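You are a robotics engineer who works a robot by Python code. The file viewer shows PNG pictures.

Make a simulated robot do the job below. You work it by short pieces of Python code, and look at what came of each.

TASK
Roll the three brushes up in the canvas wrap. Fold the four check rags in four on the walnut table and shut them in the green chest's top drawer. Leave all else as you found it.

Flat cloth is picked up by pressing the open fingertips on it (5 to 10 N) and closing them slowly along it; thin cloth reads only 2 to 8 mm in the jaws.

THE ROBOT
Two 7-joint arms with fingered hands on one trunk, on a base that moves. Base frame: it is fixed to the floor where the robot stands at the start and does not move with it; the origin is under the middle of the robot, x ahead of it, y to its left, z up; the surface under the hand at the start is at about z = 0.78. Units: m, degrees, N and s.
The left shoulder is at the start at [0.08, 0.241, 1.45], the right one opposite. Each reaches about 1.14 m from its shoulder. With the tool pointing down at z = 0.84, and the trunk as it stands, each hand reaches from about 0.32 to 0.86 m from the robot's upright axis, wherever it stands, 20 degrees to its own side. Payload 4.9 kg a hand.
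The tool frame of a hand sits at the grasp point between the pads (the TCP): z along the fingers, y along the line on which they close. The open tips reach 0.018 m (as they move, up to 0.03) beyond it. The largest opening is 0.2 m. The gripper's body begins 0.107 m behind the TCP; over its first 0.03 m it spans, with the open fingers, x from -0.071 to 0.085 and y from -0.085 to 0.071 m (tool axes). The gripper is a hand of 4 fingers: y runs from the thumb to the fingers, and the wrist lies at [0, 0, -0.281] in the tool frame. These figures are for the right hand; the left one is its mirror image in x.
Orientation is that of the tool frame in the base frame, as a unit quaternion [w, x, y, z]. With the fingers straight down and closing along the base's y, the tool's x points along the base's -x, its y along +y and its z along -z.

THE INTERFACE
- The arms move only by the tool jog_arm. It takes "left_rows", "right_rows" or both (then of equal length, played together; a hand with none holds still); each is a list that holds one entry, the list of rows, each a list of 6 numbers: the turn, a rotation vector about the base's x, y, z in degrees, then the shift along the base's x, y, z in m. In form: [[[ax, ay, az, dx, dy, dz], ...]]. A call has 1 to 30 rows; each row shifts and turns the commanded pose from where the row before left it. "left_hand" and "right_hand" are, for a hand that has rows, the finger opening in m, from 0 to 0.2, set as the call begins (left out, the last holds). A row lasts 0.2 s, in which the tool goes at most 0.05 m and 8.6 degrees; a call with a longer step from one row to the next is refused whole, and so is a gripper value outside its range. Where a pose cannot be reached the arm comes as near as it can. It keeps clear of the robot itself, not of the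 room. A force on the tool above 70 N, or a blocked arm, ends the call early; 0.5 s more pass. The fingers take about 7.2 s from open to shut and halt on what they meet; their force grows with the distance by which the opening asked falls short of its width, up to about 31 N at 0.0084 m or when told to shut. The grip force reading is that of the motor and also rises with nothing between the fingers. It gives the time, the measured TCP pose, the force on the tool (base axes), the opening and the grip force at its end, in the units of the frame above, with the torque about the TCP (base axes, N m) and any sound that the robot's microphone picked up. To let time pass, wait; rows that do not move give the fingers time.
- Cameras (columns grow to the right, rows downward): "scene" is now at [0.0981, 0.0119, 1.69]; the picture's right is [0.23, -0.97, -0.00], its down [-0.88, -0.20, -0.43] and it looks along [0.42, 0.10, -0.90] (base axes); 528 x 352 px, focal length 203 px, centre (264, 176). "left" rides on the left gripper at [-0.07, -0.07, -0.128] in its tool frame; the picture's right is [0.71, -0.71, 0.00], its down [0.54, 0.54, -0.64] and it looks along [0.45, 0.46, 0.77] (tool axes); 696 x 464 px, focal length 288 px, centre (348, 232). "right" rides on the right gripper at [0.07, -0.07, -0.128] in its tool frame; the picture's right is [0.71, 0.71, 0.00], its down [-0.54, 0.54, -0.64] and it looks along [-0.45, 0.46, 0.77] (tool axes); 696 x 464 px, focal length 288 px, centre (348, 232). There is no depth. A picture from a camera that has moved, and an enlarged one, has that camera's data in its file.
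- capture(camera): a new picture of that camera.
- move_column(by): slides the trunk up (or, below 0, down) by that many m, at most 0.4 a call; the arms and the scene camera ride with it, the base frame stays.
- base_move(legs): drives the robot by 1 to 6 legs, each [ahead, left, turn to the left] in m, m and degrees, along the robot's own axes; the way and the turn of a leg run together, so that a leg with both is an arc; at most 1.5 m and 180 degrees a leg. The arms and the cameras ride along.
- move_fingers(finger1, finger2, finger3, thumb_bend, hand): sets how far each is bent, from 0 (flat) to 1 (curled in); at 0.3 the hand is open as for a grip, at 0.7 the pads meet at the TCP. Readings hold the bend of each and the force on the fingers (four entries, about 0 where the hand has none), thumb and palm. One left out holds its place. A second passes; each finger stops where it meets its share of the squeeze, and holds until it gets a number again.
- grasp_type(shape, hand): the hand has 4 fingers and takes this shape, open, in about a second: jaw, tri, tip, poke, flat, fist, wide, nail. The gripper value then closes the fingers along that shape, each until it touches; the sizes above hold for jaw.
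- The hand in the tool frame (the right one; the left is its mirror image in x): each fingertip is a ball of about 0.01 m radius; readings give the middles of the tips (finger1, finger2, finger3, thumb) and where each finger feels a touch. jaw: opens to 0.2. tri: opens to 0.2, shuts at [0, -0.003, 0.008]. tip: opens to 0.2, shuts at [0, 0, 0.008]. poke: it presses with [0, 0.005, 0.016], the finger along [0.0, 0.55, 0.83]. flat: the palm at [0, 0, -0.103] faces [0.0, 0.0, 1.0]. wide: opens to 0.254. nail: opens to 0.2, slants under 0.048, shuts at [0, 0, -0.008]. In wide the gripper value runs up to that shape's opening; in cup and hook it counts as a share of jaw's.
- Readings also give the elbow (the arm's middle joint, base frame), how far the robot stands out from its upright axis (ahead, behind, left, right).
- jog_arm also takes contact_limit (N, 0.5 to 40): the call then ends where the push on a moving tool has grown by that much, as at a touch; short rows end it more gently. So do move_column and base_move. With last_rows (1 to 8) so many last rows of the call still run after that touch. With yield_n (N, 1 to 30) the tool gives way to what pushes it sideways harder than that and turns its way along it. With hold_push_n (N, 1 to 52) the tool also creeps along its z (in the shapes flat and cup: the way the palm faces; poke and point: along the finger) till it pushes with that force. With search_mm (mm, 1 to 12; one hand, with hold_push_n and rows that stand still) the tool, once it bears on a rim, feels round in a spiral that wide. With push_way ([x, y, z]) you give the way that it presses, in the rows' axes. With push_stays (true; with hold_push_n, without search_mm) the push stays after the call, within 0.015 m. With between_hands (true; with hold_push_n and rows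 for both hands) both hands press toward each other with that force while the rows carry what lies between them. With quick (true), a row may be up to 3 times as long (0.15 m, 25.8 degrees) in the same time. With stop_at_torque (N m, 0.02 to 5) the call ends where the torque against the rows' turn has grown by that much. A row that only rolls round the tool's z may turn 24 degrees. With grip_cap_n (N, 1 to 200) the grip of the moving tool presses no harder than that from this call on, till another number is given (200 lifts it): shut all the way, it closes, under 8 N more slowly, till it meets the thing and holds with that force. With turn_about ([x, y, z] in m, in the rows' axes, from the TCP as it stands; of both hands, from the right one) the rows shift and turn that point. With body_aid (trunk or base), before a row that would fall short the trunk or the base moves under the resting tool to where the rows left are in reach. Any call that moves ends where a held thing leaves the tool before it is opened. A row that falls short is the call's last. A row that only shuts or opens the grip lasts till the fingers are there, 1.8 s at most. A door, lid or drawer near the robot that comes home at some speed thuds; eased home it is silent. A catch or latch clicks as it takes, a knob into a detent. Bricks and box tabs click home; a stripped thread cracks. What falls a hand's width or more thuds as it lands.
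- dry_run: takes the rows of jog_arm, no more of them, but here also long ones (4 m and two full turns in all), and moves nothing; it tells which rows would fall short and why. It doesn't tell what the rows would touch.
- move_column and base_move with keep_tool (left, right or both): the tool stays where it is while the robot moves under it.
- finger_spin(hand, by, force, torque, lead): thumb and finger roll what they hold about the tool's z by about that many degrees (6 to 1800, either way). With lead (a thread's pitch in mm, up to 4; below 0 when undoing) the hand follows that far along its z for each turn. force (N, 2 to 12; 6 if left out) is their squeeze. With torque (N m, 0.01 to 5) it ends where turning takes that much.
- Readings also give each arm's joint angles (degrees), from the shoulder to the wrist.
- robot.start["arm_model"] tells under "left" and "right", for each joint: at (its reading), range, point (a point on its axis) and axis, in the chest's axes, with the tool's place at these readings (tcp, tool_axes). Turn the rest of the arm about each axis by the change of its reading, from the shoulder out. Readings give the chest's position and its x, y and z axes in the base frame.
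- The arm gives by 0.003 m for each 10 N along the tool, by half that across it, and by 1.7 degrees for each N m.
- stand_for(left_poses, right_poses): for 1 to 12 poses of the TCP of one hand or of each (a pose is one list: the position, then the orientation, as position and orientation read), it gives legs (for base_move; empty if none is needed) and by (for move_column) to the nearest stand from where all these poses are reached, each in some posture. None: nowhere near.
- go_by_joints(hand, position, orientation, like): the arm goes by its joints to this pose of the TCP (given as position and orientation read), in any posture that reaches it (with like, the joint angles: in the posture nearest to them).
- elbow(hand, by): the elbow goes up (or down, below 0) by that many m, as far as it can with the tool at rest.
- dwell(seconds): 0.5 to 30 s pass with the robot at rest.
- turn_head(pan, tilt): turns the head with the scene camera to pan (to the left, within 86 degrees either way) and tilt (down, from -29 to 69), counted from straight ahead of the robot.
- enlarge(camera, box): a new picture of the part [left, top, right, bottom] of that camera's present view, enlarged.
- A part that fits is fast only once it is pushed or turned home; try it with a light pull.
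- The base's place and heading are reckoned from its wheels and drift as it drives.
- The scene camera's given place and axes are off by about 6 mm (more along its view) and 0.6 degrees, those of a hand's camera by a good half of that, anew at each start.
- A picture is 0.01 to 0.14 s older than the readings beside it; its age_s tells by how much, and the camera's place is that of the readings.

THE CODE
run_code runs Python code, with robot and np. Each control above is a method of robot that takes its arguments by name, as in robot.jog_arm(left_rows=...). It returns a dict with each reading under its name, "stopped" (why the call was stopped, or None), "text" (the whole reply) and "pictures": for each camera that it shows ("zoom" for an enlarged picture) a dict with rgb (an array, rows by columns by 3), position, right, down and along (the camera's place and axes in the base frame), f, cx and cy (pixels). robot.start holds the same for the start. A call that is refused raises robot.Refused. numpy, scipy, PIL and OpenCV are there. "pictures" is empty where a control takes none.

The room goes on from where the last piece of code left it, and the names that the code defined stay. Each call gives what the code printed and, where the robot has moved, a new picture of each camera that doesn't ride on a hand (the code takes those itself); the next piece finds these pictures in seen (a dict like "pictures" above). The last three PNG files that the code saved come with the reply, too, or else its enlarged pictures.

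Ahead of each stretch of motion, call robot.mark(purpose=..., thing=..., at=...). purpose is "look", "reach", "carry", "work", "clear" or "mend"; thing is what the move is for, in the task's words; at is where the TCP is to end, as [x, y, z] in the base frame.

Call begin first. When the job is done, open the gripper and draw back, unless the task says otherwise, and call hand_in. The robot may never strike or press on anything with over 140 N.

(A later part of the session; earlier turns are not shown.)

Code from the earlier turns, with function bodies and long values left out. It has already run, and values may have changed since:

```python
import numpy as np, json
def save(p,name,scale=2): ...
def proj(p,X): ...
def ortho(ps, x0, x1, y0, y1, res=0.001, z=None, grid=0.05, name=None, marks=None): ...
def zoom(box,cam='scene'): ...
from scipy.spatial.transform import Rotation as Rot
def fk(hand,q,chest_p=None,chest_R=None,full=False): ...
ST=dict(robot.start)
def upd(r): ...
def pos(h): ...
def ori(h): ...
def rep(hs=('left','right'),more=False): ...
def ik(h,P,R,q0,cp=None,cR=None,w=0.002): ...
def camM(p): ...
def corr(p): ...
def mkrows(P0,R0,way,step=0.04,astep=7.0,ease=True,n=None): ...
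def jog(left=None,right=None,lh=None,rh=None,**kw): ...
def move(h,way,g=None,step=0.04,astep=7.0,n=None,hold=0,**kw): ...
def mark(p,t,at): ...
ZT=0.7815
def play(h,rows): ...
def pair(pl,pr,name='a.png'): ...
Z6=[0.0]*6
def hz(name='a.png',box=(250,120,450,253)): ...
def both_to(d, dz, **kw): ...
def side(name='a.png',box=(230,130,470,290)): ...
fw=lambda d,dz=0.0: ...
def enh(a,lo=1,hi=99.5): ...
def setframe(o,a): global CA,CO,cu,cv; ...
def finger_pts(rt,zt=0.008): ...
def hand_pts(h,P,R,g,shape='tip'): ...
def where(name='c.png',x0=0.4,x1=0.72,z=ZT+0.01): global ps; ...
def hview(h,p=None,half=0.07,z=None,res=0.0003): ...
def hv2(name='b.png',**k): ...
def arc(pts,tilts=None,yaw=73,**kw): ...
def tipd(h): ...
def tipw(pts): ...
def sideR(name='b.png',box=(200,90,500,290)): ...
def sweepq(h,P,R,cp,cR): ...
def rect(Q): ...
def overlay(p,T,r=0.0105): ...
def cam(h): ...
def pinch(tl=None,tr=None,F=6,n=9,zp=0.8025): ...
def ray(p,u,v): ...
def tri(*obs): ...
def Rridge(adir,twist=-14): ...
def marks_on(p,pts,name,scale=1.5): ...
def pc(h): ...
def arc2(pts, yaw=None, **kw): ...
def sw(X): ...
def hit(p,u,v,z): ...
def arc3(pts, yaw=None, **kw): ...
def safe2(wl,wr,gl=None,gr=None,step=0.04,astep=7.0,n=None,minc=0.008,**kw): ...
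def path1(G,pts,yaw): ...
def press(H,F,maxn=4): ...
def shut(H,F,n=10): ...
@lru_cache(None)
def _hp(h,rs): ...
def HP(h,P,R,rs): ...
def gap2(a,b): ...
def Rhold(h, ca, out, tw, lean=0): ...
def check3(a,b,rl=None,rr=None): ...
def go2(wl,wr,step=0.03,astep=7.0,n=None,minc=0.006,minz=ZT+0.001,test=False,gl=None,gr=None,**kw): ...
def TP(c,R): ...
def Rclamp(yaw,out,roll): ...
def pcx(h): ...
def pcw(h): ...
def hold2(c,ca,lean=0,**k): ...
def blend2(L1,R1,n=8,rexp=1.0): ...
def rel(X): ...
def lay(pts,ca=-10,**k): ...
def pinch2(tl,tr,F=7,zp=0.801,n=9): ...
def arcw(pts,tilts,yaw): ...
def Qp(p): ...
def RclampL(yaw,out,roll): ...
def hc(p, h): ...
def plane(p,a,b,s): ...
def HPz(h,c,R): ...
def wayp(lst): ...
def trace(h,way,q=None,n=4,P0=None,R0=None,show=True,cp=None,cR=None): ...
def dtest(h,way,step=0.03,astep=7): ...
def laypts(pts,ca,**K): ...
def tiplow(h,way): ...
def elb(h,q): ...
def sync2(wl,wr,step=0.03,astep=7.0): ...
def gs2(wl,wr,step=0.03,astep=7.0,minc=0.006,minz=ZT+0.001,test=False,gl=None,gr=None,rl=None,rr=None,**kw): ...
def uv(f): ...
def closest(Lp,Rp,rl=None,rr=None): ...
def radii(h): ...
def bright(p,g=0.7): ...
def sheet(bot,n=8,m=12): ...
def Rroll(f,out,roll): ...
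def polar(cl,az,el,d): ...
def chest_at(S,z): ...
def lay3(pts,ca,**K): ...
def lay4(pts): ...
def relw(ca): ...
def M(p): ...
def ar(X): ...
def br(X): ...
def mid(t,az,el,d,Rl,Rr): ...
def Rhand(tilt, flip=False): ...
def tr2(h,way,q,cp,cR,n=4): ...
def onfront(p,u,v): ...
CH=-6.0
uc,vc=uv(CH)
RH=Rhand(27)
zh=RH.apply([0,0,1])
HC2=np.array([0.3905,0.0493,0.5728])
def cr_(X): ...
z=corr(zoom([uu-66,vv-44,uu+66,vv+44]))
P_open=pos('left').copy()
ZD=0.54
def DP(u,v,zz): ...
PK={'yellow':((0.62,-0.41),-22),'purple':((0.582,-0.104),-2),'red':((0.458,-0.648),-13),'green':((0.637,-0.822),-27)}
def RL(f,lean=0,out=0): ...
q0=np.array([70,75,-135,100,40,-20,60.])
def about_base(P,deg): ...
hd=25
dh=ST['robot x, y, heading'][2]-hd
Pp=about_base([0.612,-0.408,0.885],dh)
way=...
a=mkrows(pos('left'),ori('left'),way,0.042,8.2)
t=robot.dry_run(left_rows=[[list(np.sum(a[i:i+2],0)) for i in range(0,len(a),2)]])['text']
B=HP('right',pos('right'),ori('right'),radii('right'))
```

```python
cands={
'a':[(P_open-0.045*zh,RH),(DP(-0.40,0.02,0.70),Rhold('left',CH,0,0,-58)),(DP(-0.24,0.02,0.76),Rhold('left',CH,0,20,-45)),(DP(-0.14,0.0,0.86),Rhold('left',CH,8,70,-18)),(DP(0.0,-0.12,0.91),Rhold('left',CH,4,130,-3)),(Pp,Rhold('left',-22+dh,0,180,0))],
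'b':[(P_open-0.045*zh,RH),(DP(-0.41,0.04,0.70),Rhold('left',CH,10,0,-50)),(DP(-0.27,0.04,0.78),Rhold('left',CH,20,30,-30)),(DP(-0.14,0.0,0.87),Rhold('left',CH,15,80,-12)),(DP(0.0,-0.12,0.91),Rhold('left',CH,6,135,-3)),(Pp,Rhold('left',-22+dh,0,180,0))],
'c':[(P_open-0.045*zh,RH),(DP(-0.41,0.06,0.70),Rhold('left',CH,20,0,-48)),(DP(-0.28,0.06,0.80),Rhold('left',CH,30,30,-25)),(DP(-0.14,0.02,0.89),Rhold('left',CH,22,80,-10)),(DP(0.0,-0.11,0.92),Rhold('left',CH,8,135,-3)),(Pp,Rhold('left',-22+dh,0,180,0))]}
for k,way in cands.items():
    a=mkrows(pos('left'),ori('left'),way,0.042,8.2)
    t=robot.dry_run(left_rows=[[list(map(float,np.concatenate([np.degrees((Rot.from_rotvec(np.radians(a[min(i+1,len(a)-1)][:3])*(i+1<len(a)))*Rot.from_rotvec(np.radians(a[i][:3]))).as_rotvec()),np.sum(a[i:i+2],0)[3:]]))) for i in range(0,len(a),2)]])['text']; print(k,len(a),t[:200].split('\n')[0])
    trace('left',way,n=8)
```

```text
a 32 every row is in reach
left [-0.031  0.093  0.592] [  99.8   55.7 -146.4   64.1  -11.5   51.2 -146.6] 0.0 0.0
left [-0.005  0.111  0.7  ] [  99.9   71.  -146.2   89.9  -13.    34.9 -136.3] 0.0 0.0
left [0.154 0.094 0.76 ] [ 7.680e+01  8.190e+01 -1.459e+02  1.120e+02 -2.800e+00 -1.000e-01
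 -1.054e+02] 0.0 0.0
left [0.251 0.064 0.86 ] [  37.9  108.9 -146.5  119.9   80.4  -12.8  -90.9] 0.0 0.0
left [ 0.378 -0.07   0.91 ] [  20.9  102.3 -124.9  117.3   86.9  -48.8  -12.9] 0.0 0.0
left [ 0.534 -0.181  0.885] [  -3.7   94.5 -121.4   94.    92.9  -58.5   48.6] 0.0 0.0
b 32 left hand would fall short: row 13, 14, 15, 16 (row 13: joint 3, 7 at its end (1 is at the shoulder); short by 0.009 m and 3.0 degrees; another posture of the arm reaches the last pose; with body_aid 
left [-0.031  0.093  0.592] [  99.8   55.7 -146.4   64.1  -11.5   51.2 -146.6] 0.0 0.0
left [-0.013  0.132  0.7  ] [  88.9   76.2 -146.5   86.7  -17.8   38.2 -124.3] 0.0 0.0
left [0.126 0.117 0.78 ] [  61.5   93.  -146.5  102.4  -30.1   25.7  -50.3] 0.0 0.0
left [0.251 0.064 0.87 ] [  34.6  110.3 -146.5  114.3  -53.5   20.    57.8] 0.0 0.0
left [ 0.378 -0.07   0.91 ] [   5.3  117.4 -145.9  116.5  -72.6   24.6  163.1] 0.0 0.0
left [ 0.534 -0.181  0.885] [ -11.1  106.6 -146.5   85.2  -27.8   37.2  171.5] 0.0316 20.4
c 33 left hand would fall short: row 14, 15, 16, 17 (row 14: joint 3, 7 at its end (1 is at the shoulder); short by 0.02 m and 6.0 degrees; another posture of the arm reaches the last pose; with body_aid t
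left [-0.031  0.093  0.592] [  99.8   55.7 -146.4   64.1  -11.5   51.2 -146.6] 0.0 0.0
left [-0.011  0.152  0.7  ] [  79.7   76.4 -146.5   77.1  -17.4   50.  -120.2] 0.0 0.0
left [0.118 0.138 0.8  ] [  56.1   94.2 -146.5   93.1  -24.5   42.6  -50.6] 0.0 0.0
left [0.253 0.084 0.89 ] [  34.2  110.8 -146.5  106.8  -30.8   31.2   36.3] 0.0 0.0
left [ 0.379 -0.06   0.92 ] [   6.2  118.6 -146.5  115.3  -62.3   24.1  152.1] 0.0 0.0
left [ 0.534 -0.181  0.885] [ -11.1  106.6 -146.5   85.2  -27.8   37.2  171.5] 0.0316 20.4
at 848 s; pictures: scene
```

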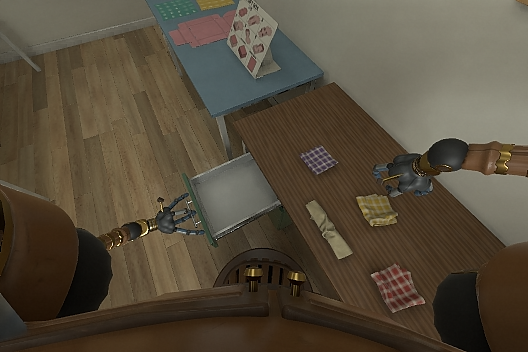

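```python
BOX={'table':((-0.003,0.7),(-1.3,0.28),(0.755,0.7815)),'apron':((0.035,0.7),(-1.3,0.28),(0.715,0.755)),'chest':((0.039,0.5),(-0.21,0.21),(0,0.663)),
'front':((-0.356,-0.337),(-0.21,0.21),(0.503,0.638)),'fwall':((-0.337,-0.324),(-0.178,0.178),(0.52,0.612)),'lwall':((-0.337,0.04),(0.164,0.179),(0.52,0.612)),'rwall':((-0.337,0.04),(-0.179,-0.164),(0.52,0.612)),
'lrun':((-0.33,0.04),(0.178,0.193),(0.52,0.58)),'rrun':((-0.33,0.04),(-0.193,-0.178),(0.52,0.58)),'floor':((-0.337,0.04),(-0.178,0.178),(0.52,0.541)),'bar':((-0.40,-0.387),(-0.085,0.085),(0.566,0.579)),'leg':((0.01,0.09),(0.21,0.28),(0,0.755))}
def clr(P,R,rs=None,h='left',skip=()):
    H=HP(h,P,R,rs or radii(h)); Q=np.stack([(H[:,:3]-HC2)@uc,(H[:,:3]-HC2)@vc,H[:,2]],1); best=(9,None)
    for k,b in BOX.items():
        if k in skip: continue
        b=np.array(b); d=(np.linalg.norm(np.maximum(np.maximum(b[:,0]-Q,Q-b[:,1]),0),axis=1)-H[:,3]).min()
        if d<best[0]: best=(round(float(d),3),k)
    return best
def clrs(a,rs=None,skip=()): return [clr(P,R,rs,skip=skip) for P,R in play('left',a)]
way=cands['a']; a=mkrows(pos('left'),ori('left'),way,0.042,8.2); c=clrs(a,(0.146,0.028,0.146,0.028)); print(c)
if min(x[0] for x in c[3:])>0.012:
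    mark('clear','top drawer of the green chest',way[0][0])
    jog(left=[Z6]*2,lh=0.04); print(tipd('left'),ST['left_contact_force'])
    mark('reach','yellow check rag',[0.612,-0.408,0.8])
    a=mkrows(pos('left'),ori('left'),way,0.046,8.4); print(len(a))
    jog(left=a,lh=0.047); rep('left')
```

```text
[(0.006, 'bar'), (0.018, 'bar'), (0.025, 'bar'), (0.048, 'front'), (0.045, 'front'), (0.041, 'front'), (0.052, 'front'), (0.076, 'front'), (0.101, 'front'), (0.107, 'front'), (0.114, 'front'), (0.124, 'front'), (0.126, 'table'), (0.123, 'table'), (0.125, 'table'), (0.13, 'table'), (0.124, 'table'), (0.116, 'table'), (0.11, 'table'), (0.106, 'table'), (0.102, 'table'), (0.103, 'table'), (0.105, 'table'), (0.108, 'table'), (0.105, 'table'), (0.102, 'table'), (0.098, 'table'), (0.095, 'table'), (0.092, 'table'), (0.089, 'table'), (0.087, 'table'), (0.086, 'table')]
0.0577 [-1.2, -2.1, -1.9]
31
t 856.8 stopped None base [0.0557, -0.4715, 49.8] chest z 1.3653
  left [0.5367, -0.1814, 0.8855] z [-0.01 -0.01 -1.  ] y [ 1.    0.05 -0.01] F [-0.2, -2.3, -1.5] gap 0.0465 grip 0.0 ff [0.0, 0.0, 0.0, 0.0, 0.0, 0.0] q [0.3, 87.6, -113.0, 94.8, 85.7, -67.4, 48.6]
at 857 s; pictures: scene
```

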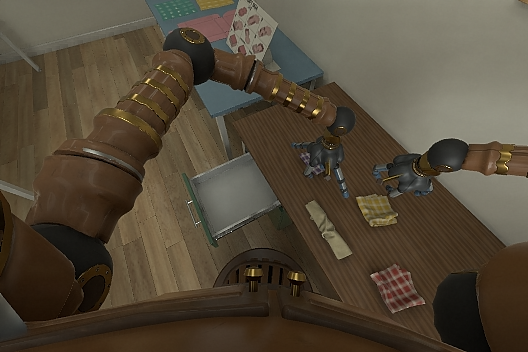

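```python
upd(robot.base_move(legs=[[0,0,-float(dh)]]))
rep()
pl=cam('left'); ps=corr(cam('scene')); uu,vv=proj(ps,[0.66,-0.43,ZT]); zs=corr(zoom([uu-33,vv-22,uu+33,vv+22]))
ortho([bright(pl,0.8)],0.52,0.80,-0.56,-0.28,res=0.0004,z=ZT+0.008,name='a.png'); save(bright(pl,0.8),'b.png',1.5); save(bright(zs,0.8),'c.png',2)
print(pl['position'])
```

```text
t 858.6 stopped None base [0.0569, -0.4724, 25.4] chest z 1.3652
  left [0.6138, -0.4027, 0.8855] z [-0.01 -0.   -1.  ] y [ 0.93 -0.37 -0.01] F [1.8, -2.4, 1.8] gap 0.0465 grip 0.0 ff [0.0, 0.0, 0.0, 0.0, 0.0, 0.1] q [0.4, 87.7, -113.0, 94.9, 85.7, -67.4, 48.6]
  right [0.6916, -0.6686, 0.9198] z [ 0.26  0.   -0.97] y [0.97 0.02 0.26] F [-0.7, -1.5, -2.3] gap 0.0406 grip 0.1 ff [0.0, 0.0, 0.0, 0.0, 0.0, 0.1] q [78.2, 104.2, -127.6, 133.3, 54.6, -52.1, 91.4]
[ 0.5241 -0.4408  1.0133]
at 859 s; pictures: scene, a.png, b.png, c.png
```

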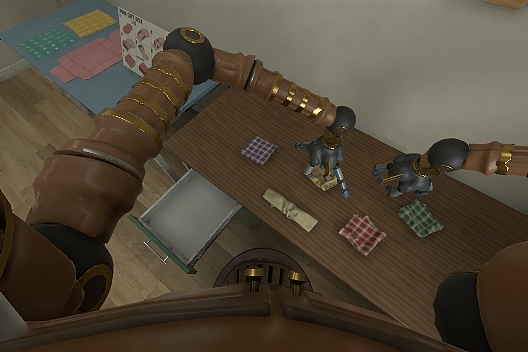

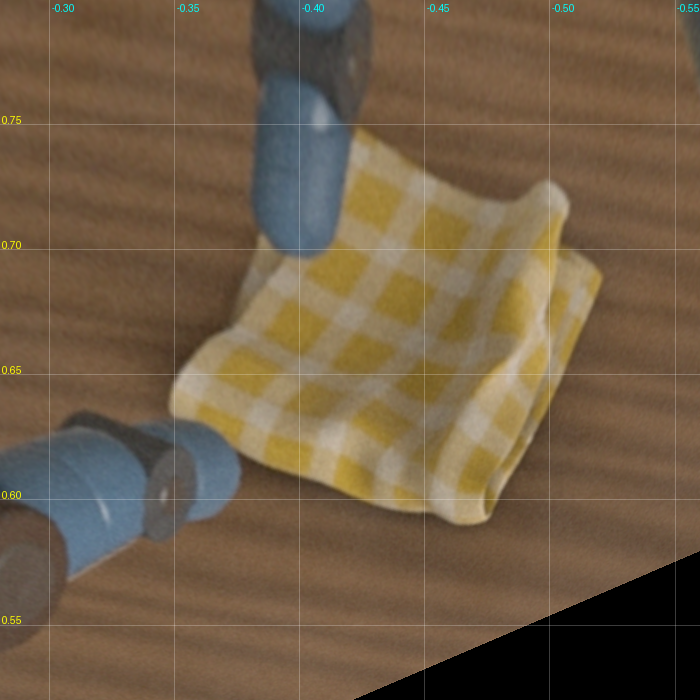

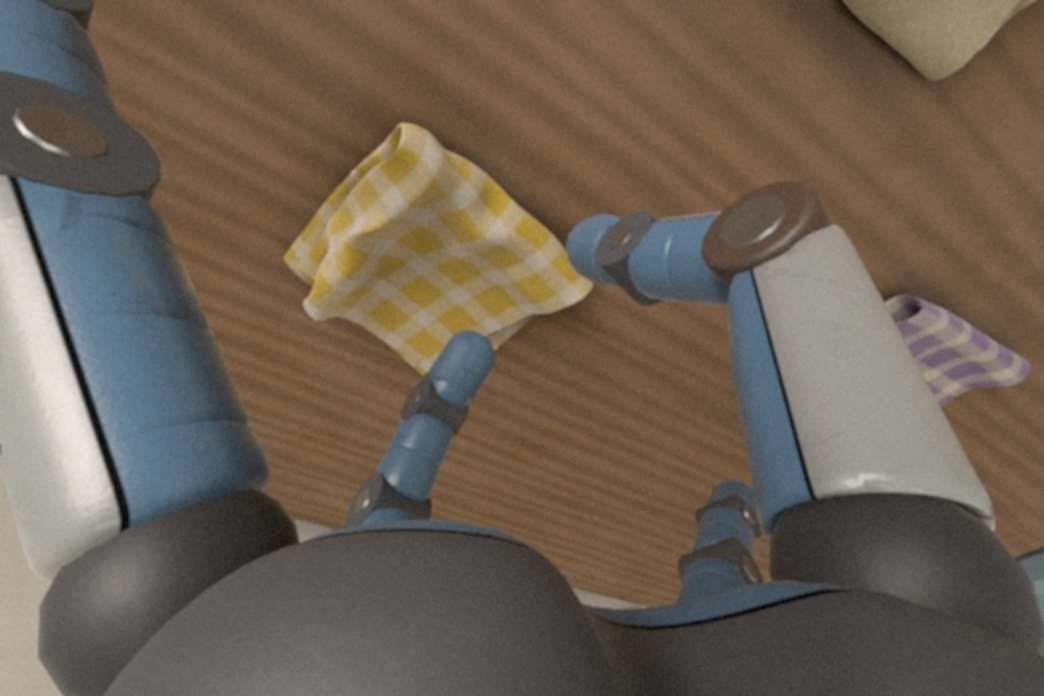

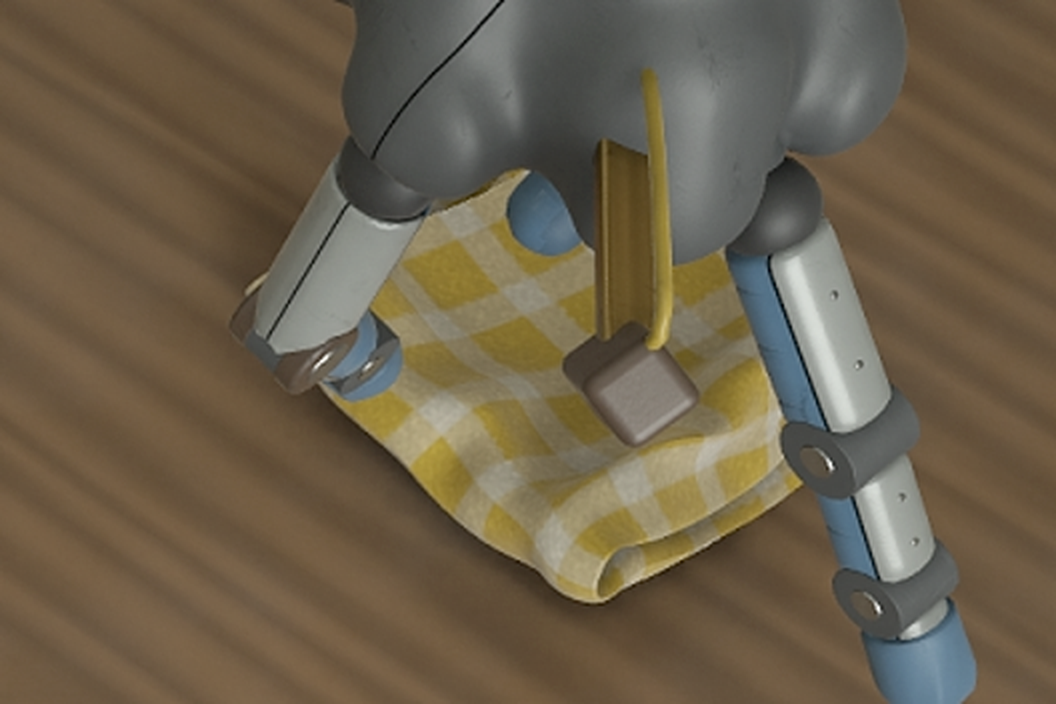

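```python
f=-20; E=np.array([0.606,-0.413]); C=E+0.012*uv(f)[0][:2]
mark('reach','yellow check rag',[*C,0.8])
move('left',[(np.array([*C,0.845]),RL(f)),(np.array([*C,0.82]),RL(f)),(np.array([*C,0.8008]),RL(f))],step=0.012)
press(['left'],7); 
zl0=hc(zoom((220,60,480,300),'left'),'left')
shut(['left'],7,9)
rep('left',True)
zl=hc(zoom((220,60,480,300),'left'),'left'); pair(bright(zl0,0.8),bright(zl,0.8),'a.png')
zs=corr(zoom([uu-27,vv-18,uu+27,vv+18])); save(bright(zs,0.8),'c.png',2)
```

```text
pressed [('left', 0.8007, 5.3)] 0
shut [('left', 0.8002, 7.5, 0.0189, 31.4)]
t 865.6 stopped None base [0.0569, -0.4724, 25.5] chest z 1.3643
  left [0.617, -0.4179, 0.8002] z [ 0.    0.01 -1.  ] y [ 0.94 -0.34 -0.  ] F [-0.3, -1.1, 7.5] gap 0.0009 grip 31.4 ff [0.0, 0.1, 0.0, 0.0, 0.0, 0.0] q [-3.5, 80.6, -116.4, 87.3, 80.5, -63.7, 50.0]
    tips [[-0.1166, 0.0001, 0.0062], [-0.0003, 0.0145, 0.0067], [0.1172, 0.0, 0.006], [-0.0001, -0.0044, 0.0078]] bend [0.26, 0.69, 0.25, 0.7] T [0.31, -0.07, 0.19] elbow [0.447, -0.089, 1.274]
at 866 s; pictures: scene, a.png, c.png
```

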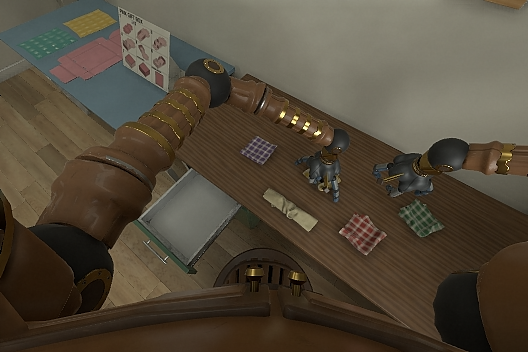

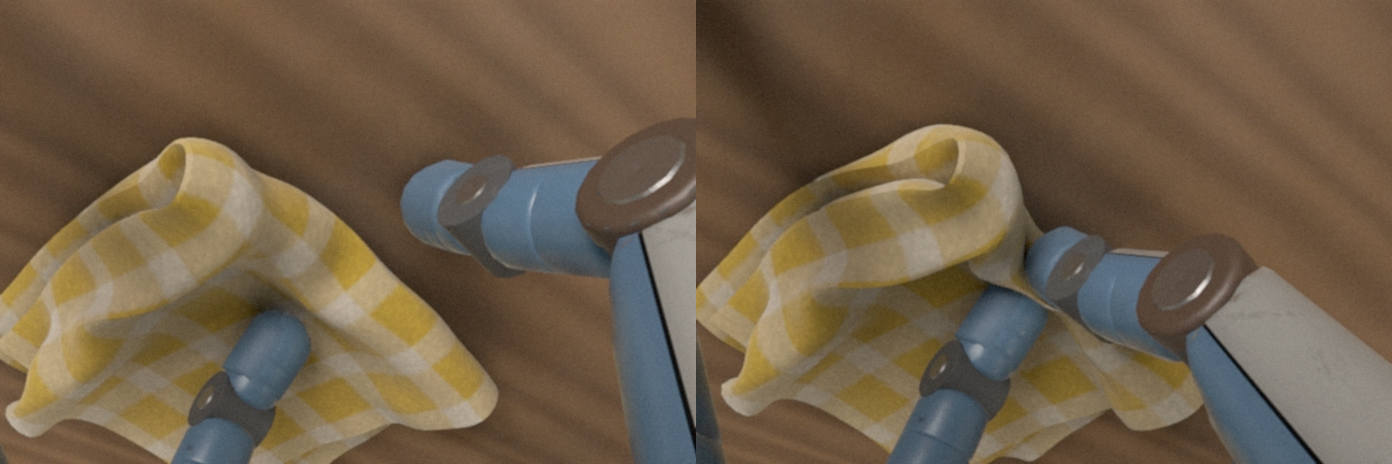

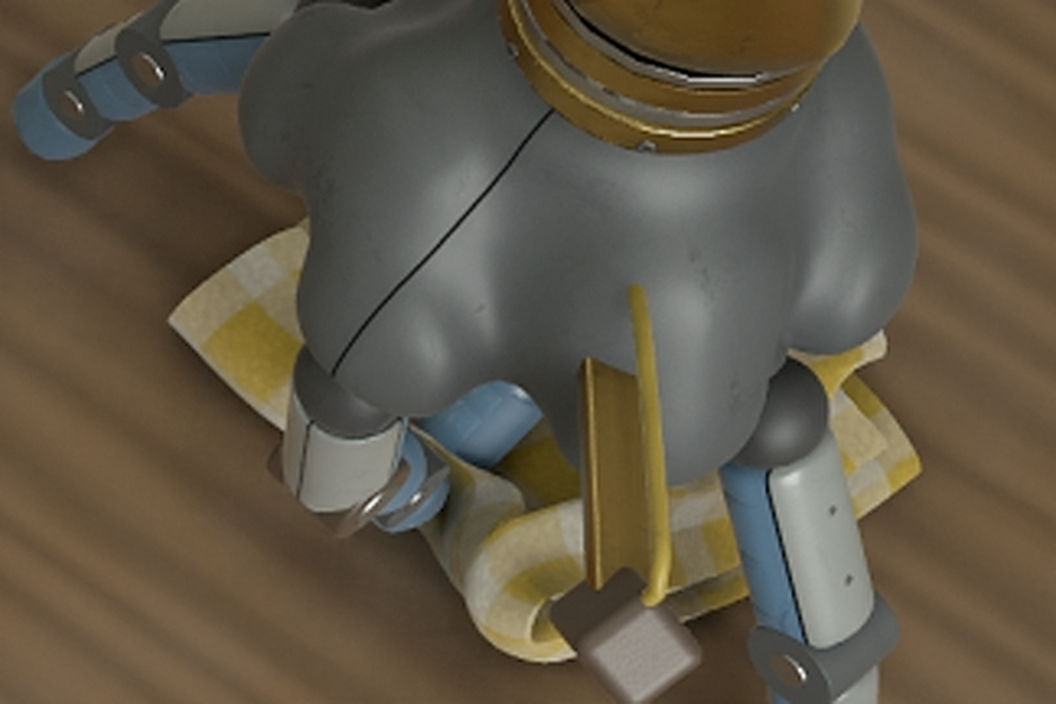

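```python
uf,vf=uv(f); P0=pos('left').copy()
way=[(P0+0.008*uf+[0,0,0.04],RL(f)),(P0+0.03*uf+[0,0,0.10],RL(f)),(P0+0.04*uf+[0,0,0.16],RL(f))]
mark('carry','yellow check rag',DP(-0.12,-0.08,0.59))
move('left',way,step=0.02)
rep('left'); print(tipd('left'))
zl=hc(zoom((220,60,520,320),'left'),'left'); zr=cam('right'); pair(bright(zl,0.8),bright(zr,0.8),'a.png')
uu,vv=proj(corr(cam('scene')),pos('left')-[0,0,0.06]); zs=corr(zoom([uu-27,vv-18,uu+27,vv+18])); save(bright(zs,0.8),'c.png',2)
```

```text
t 868.3 stopped None base [0.0569, -0.4724, 25.5] chest z 1.3634
  left [0.6543, -0.4321, 0.9581] z [-0.   -0.01 -1.  ] y [ 0.94 -0.34 -0.  ] F [0.3, -2.4, -1.2] gap 0.0009 grip 31.2 ff [0.1, 0.1, 0.1, 0.0, 0.0, 0.0] q [-2.7, 90.7, -106.3, 89.6, 90.9, -73.3, 46.7]
0.0189
at 869 s; pictures: scene, a.png, c.png
```

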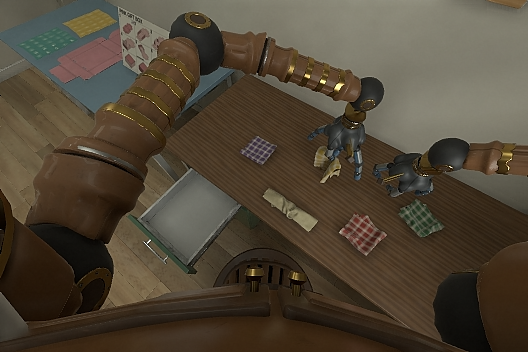

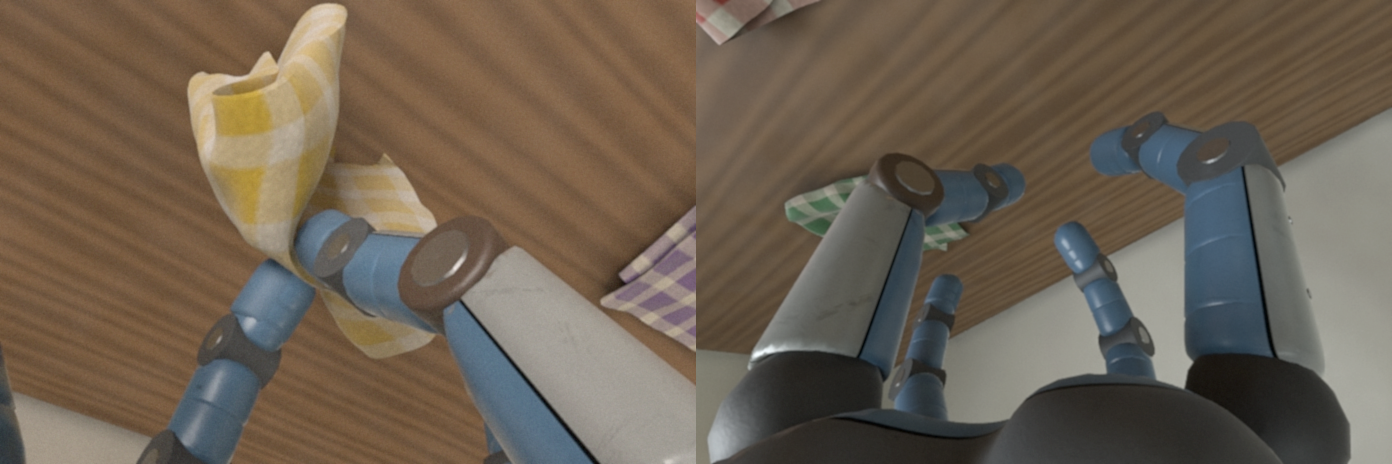

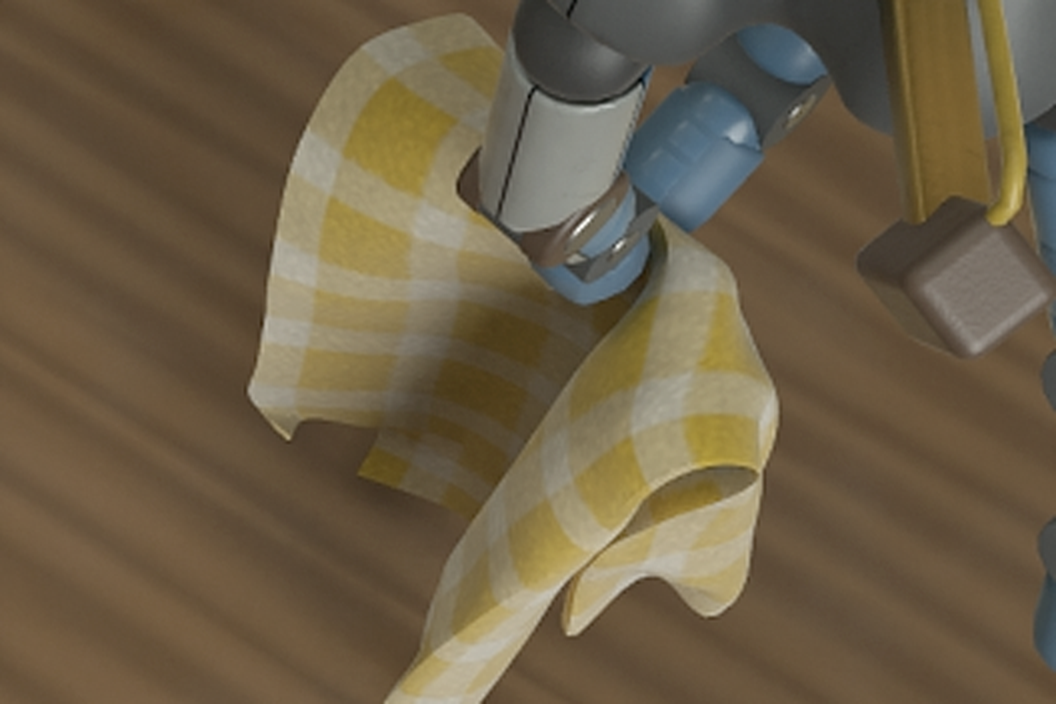

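```python
A0=pcw('left')
zl=hc(zoom((260,50,470,280),'left'),'left'); zs=corr(zoom([uu-20,vv-17,uu+20,vv+23]))
MK={'A':A0,'-5':A0-[0,0,0.05],'-10':A0-[0,0,0.1],'n':A0-[0,0,0.1]-0.05*uf,'r':A0-[0,0,0.1]-0.05*vf,'l':A0-[0,0,0.1]+0.05*vf}
marks_on(bright(zl,0.8),MK,'a.png',1.6); marks_on(bright(zs,0.8),MK,'b.png',2)
```

```text
at 871 s; pictures: a.png, b.png
```

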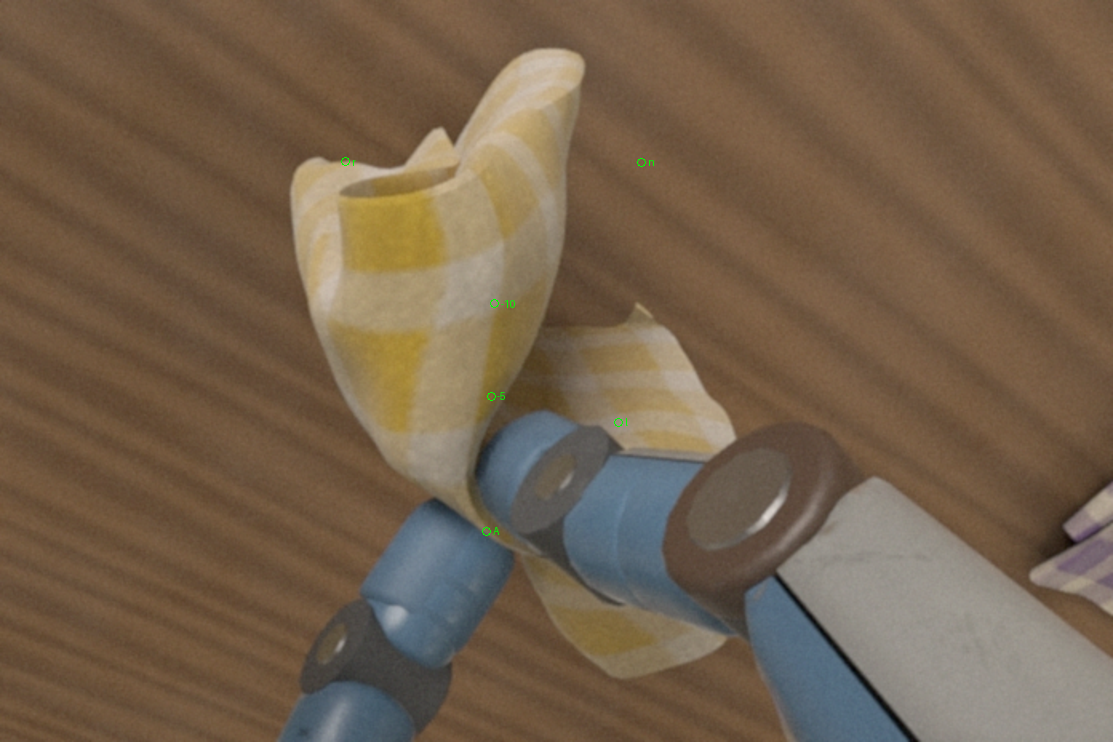

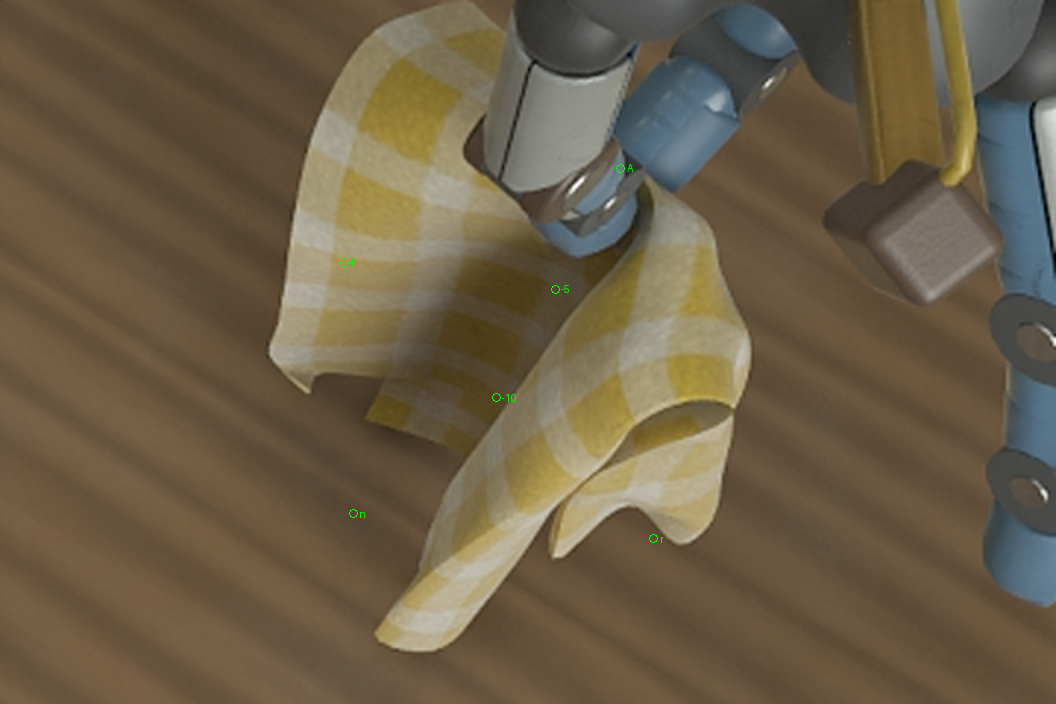

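```python
mark('carry','yellow check rag',DP(-0.13,-0.08,0.585))
upd(robot.move_fingers(hand='left',finger1=0.0,finger2=0.76,thumb_bend=0.76,finger3=0.0))
lg=[0,0,float(50-ST['robot x, y, heading'][2])]
upd(robot.base_move(legs=[lg])); rep('left'); print(tipd('left'),radii('left'))
OL=pcx('left'); print(OL)
y_=ori('left').apply([0,1,0]); fnow=np.degrees(np.arctan2(y_[1],y_[0])); print(fnow)
def RD(tw,lean=0,out=0,f=None): return Rhold('left',CH if f is None else f,out,tw,lean)
def LP(u,v,h,tw,lean,out=0): return HPz('left',DP(u,v,ZD+h),RD(tw,lean,out))
v0=-0.08
carry=[LP(0.08,-0.17,0.42,125,0),LP(-0.06,-0.11,0.41,60,-3),LP(-0.15,v0,0.35,10,-12),LP(-0.10,v0,0.24,0,-30),LP(-0.055,v0,0.165,0,-38)]
lay=[LP(-0.032,v0,0.134,0,-39),LP(-0.04,v0,0.109,0,-39),LP(-0.065,v0,0.085,0,-40),LP(-0.095,v0,0.063,0,-41),LP(-0.125,v0,0.045,0,-42)]
a=mkrows(pos('left'),ori('left'),carry+lay,0.03,7); print(len(a),clrs(a)); trace('left',carry+lay,n=6)
def dry_long(a,h='left'):
    k=int(np.ceil(len(a)/30)); rows=[]
    for i in range(0,len(a),k):
        R=Rot.identity()
        for x in a[i:i+k]: R=Rot.from_rotvec(np.radians(x[:3]))*R
        rows.append([*map(float,np.degrees(R.as_rotvec())),*map(float,np.sum(a[i:i+k],0)[3:])])
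    return robot.dry_run(**{h+'_rows':[rows]})['text'][:260].split('\n')[0]
print(dry_long(a))
ps=corr(cam('scene')); uu,vv=proj(ps,HC2-0.17*uc); z=corr(zoom([uu-66,vv-44,uu+66,vv+44])); marks_on(bright(z,0.6),{'a':DP(-0.324,0.165,0.61),'b':DP(-0.324,-0.165,0.61),'c':DP(0,0.165,0.61),'d':DP(0,-0.165,0.61),'e':DP(-0.324,0.165,0.54),'t':DP(-0.003,0,ZT)},'b.png',2)
```

```text
t 874.0 stopped None base [0.0559, -0.471, 49.8] chest z 1.3634
  left [0.5849, -0.1903, 0.9582] z [-0.   -0.01 -1.  ] y [ 1.    0.08 -0.  ] F [0.0, -0.6, -0.7] gap 0.1259 grip 0.1 ff [0.0, 0.1, 0.0, 0.1, 0.0, 0.0] q [-2.7, 90.7, -106.3, 89.7, 90.9, -73.3, 46.8]
0.0197 (0.146, 0.011, 0.146, 0.009)
[-5.0e-05  1.0e-03  6.9e-03]
4.457803588330034
41 [(0.159, 'table'), (0.16, 'table'), (0.161, 'table'), (0.162, 'table'), (0.163, 'table'), (0.163, 'table'), (0.164, 'table'), (0.165, 'table'), (0.166, 'table'), (0.167, 'table'), (0.167, 'table'), (0.166, 'table'), (0.165, 'table'), (0.164, 'table'), (0.162, 'table'), (0.161, 'table'), (0.161, 'table'), (0.162, 'table'), (0.163, 'table'), (0.165, 'table'), (0.161, 'table'), (0.159, 'table'), (0.158, 'table'), (0.157, 'table'), (0.156, 'table'), (0.16, 'table'), (0.164, 'table'), (0.147, 'table'), (0.123, 'table'), (0.1, 'table'), (0.079, 'table'), (0.06, 'table'), (0.046, 'table'), (0.034, 'table'), (0.022, 'table'), (0.022, 'table'), (0.047, 'table'), (0.041, 'rwall'), (0.028, 'rwall'), (0.019, 'rwall'), (0.014, 'rwall')]
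left [ 0.452 -0.127  0.967] [  14.2   94.7 -109.   111.6   87.4  -70.5  -13.9] 0.0 0.0
left [ 0.32  -0.053  0.957] [  33.   100.8 -116.   128.7   79.8  -60.7  -79.7] 0.0 0.0
left [ 0.233 -0.014  0.897] [  43.7  103.9 -132.6  136.2   55.3  -42.2 -122.6] 0.0 0.0
left [ 0.28  -0.02   0.786] [  52.5   82.2 -139.2  125.4   22.   -35.1 -127.6] 0.0 0.0
left [ 0.324 -0.024  0.711] [  55.3   68.4 -139.7  112.6   10.8  -27.7 -129.6] 0.0 0.0
left [ 0.347 -0.027  0.68 ] [  53.4   64.1 -138.9  106.6    9.4  -25.6 -129.8] 0.0 0.0
left [ 0.339 -0.026  0.655] [  54.4   61.8 -140.   103.4    7.6  -23.6 -130.3] 0.0 0.0
left [ 0.314 -0.023  0.631] [  58.8   59.5 -142.3  100.9    3.9  -19.9 -131.4] 0.0 0.0
left [ 0.284 -0.02   0.609] [  63.9   57.7 -144.8   98.5    0.3  -15.7 -132.6] 0.0 0.0
left [ 0.254 -0.017  0.591] [  70.4   55.6 -146.5   96.2    3.2  -11.5 -141.2] 0.0 0.0
every row is in reach
at 875 s; pictures: scene, b.png
```

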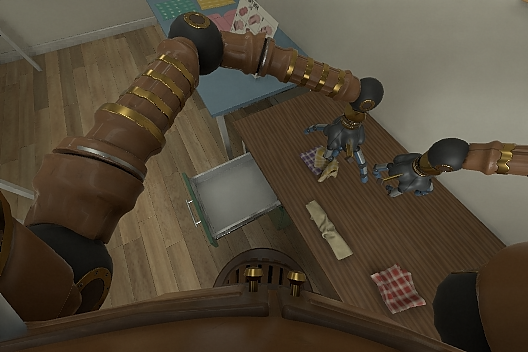

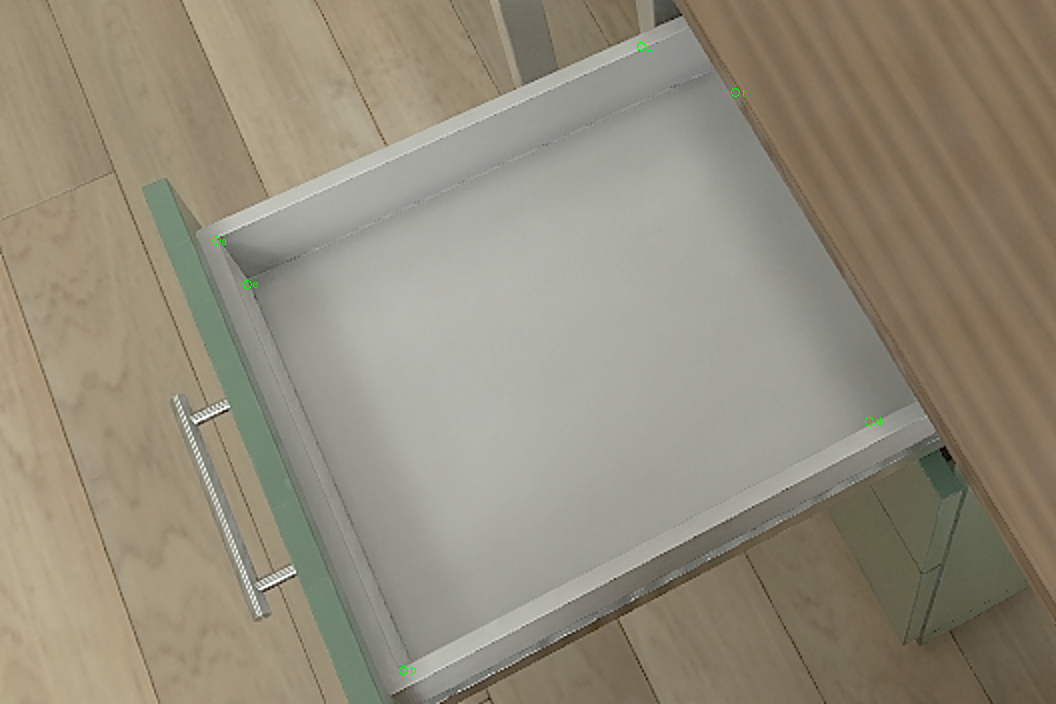

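```python
mark('carry','yellow check rag',lay[-1][0])
move('left',carry,step=0.03,astep=7)
rep('left'); print(tipd('left'),cr_(pcw('left')))
def look3(box=(200,40,520,330),w=30):
    global zl,zs,pl
    pl=cam('left'); zl=hc(zoom(box,'left'),'left'); uu,vv=proj(corr(cam('scene')),pcw('left')+0.03*uc-[0,0,0.05]); zs=corr(zoom([uu-w,vv-w*2/3,uu+w,vv+w*2/3]))
    save(bright(zl,0.7),'a.png',1.5); save(bright(zs,0.7),'b.png',2)
look3()
```

```text
t 882.9 stopped None base [0.0559, -0.471, 49.8] chest z 1.3631
  left [0.3226, -0.0244, 0.7109] z [ 0.61 -0.06 -0.79] y [-0.78  0.08 -0.61] F [1.3, -1.0, 0.3] gap 0.1259 grip 0.2 ff [0.0, 0.0, 0.1, 0.0, 0.0, 0.1] q [56.0, 68.3, -139.8, 113.2, 10.7, -28.3, -129.9]
0.0186 [-0.056 -0.081  0.705]
at 883 s; pictures: scene, a.png, b.png
```

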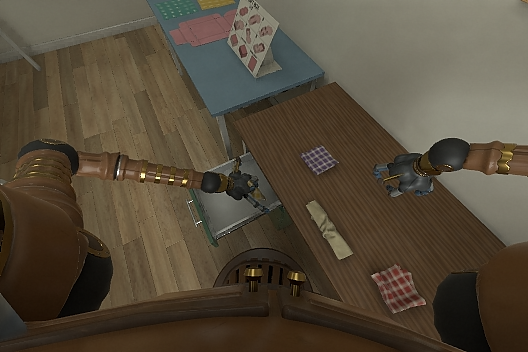

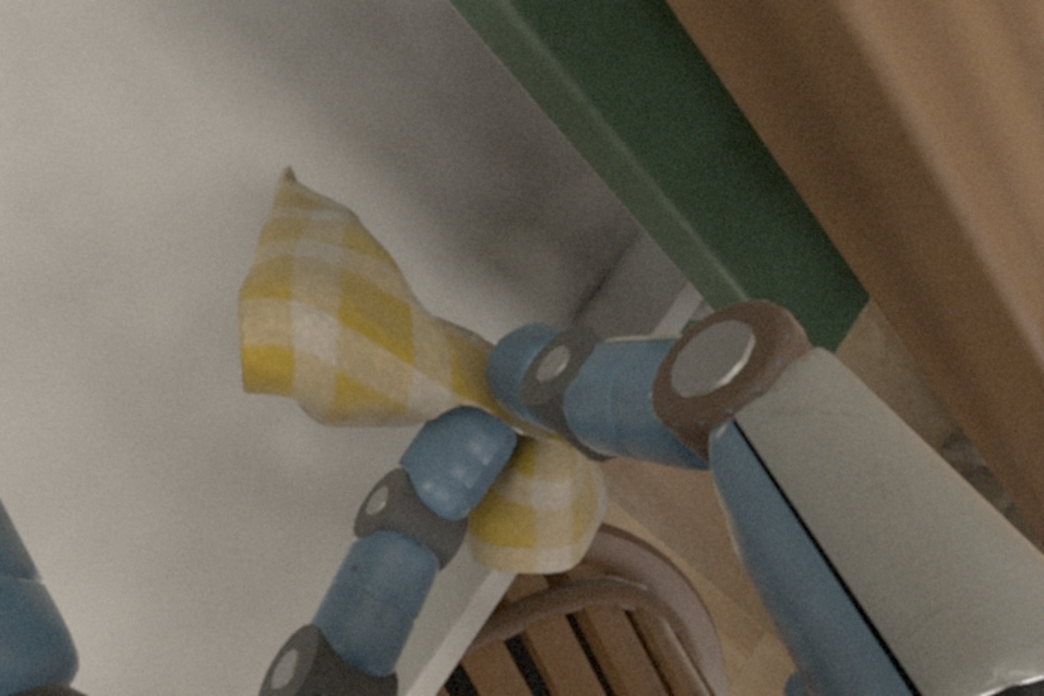

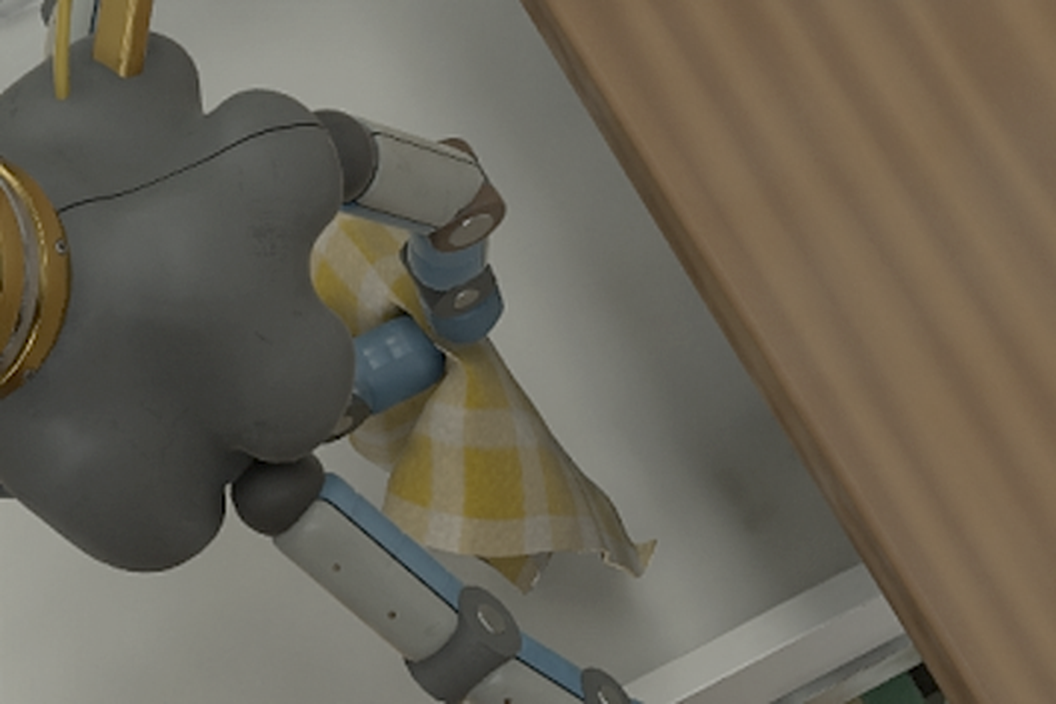

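```python
mark('carry','yellow check rag',lay[-1][0])
move('left',lay,step=0.018,astep=6)
rep('left'); print(tipd('left'),cr_(pcw('left')))
look3(box=(180,20,540,330),w=33)
```

```text
t 885.8 stopped None base [0.0559, -0.471, 49.8] chest z 1.3633
  left [0.2545, -0.0165, 0.5912] z [ 0.66 -0.07 -0.74] y [-0.74  0.08 -0.67] F [1.0, -1.7, -0.4] gap 0.1259 grip 0.1 ff [0.0, 0.0, 0.1, 0.0, 0.1, 0.0] q [70.2, 55.9, -146.8, 96.8, 0.6, -12.1, -138.7]
0.0186 [-0.124 -0.08   0.586]
at 886 s; pictures: scene, a.png, b.png
```

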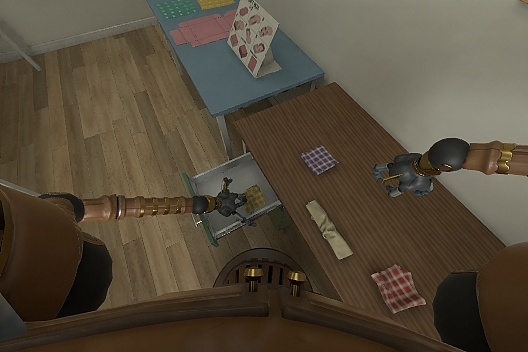

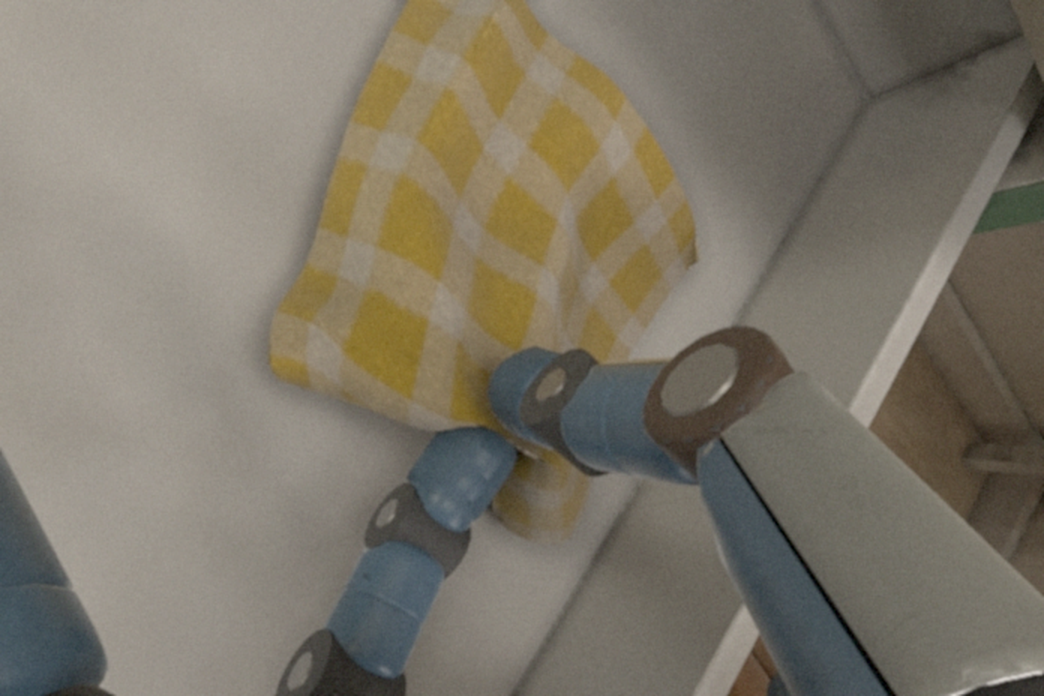

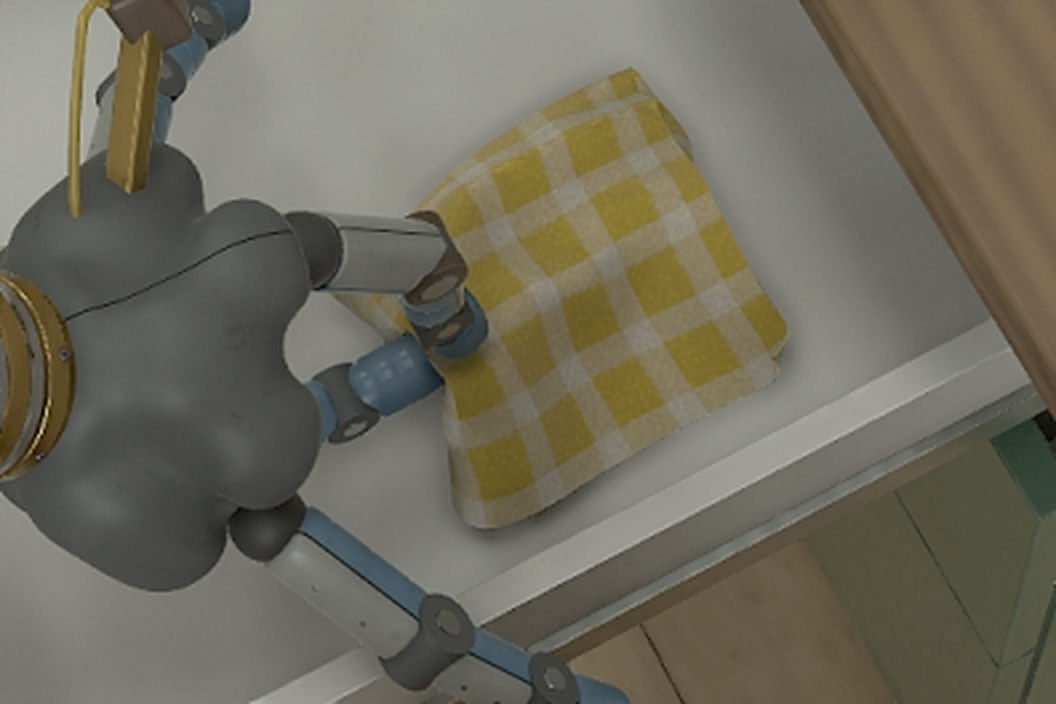

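```python
X=tri((zs,778/2,377/2),(zl,692/1.5,265/1.5)); print(cr_(X[0]),X[1])
X=tri((zs,480/2,528/2),(zl,560/1.5,540/1.5)); print(cr_(X[0]),X[1])
o,d=ray(zl,873/1.5,95/1.5)
for vv_ in (-0.16,-0.165,-0.17): t=(vv_-(o-HC2)@vc)/(d@vc); print('corner',cr_(o+d*t),end=' ')
for px in ((740,318),(625,510),(512,692)):
    o,d=ray(zl,px[0]/1.5,px[1]/1.5); t=(-0.165-(o-HC2)@vc)/(d@vc); print('floor edge',cr_(o+d*t))
print([cr_(hit(zs,u/2,v/2,0.545)) for u,v in ((632,70),(785,335),(480,528),(330,292))])
```

```text
[-0.021 -0.129  0.545] [0.0027, 0.0027]
[-0.136 -0.132  0.557] [0.0021, 0.0021]
corner [ 0.101 -0.16   0.548] corner [ 0.11  -0.165  0.542] corner [ 0.119 -0.17   0.535] floor edge [-0.013 -0.165  0.54 ]
floor edge [-0.106 -0.165  0.538]
floor edge [-0.187 -0.165  0.534]
[array([-0.012, -0.004,  0.545]), array([-0.014, -0.119,  0.545]), array([-0.137, -0.129,  0.545]), array([-0.144, -0.028,  0.545])]
at 886 s; pictures: none, as the robot has not moved
```

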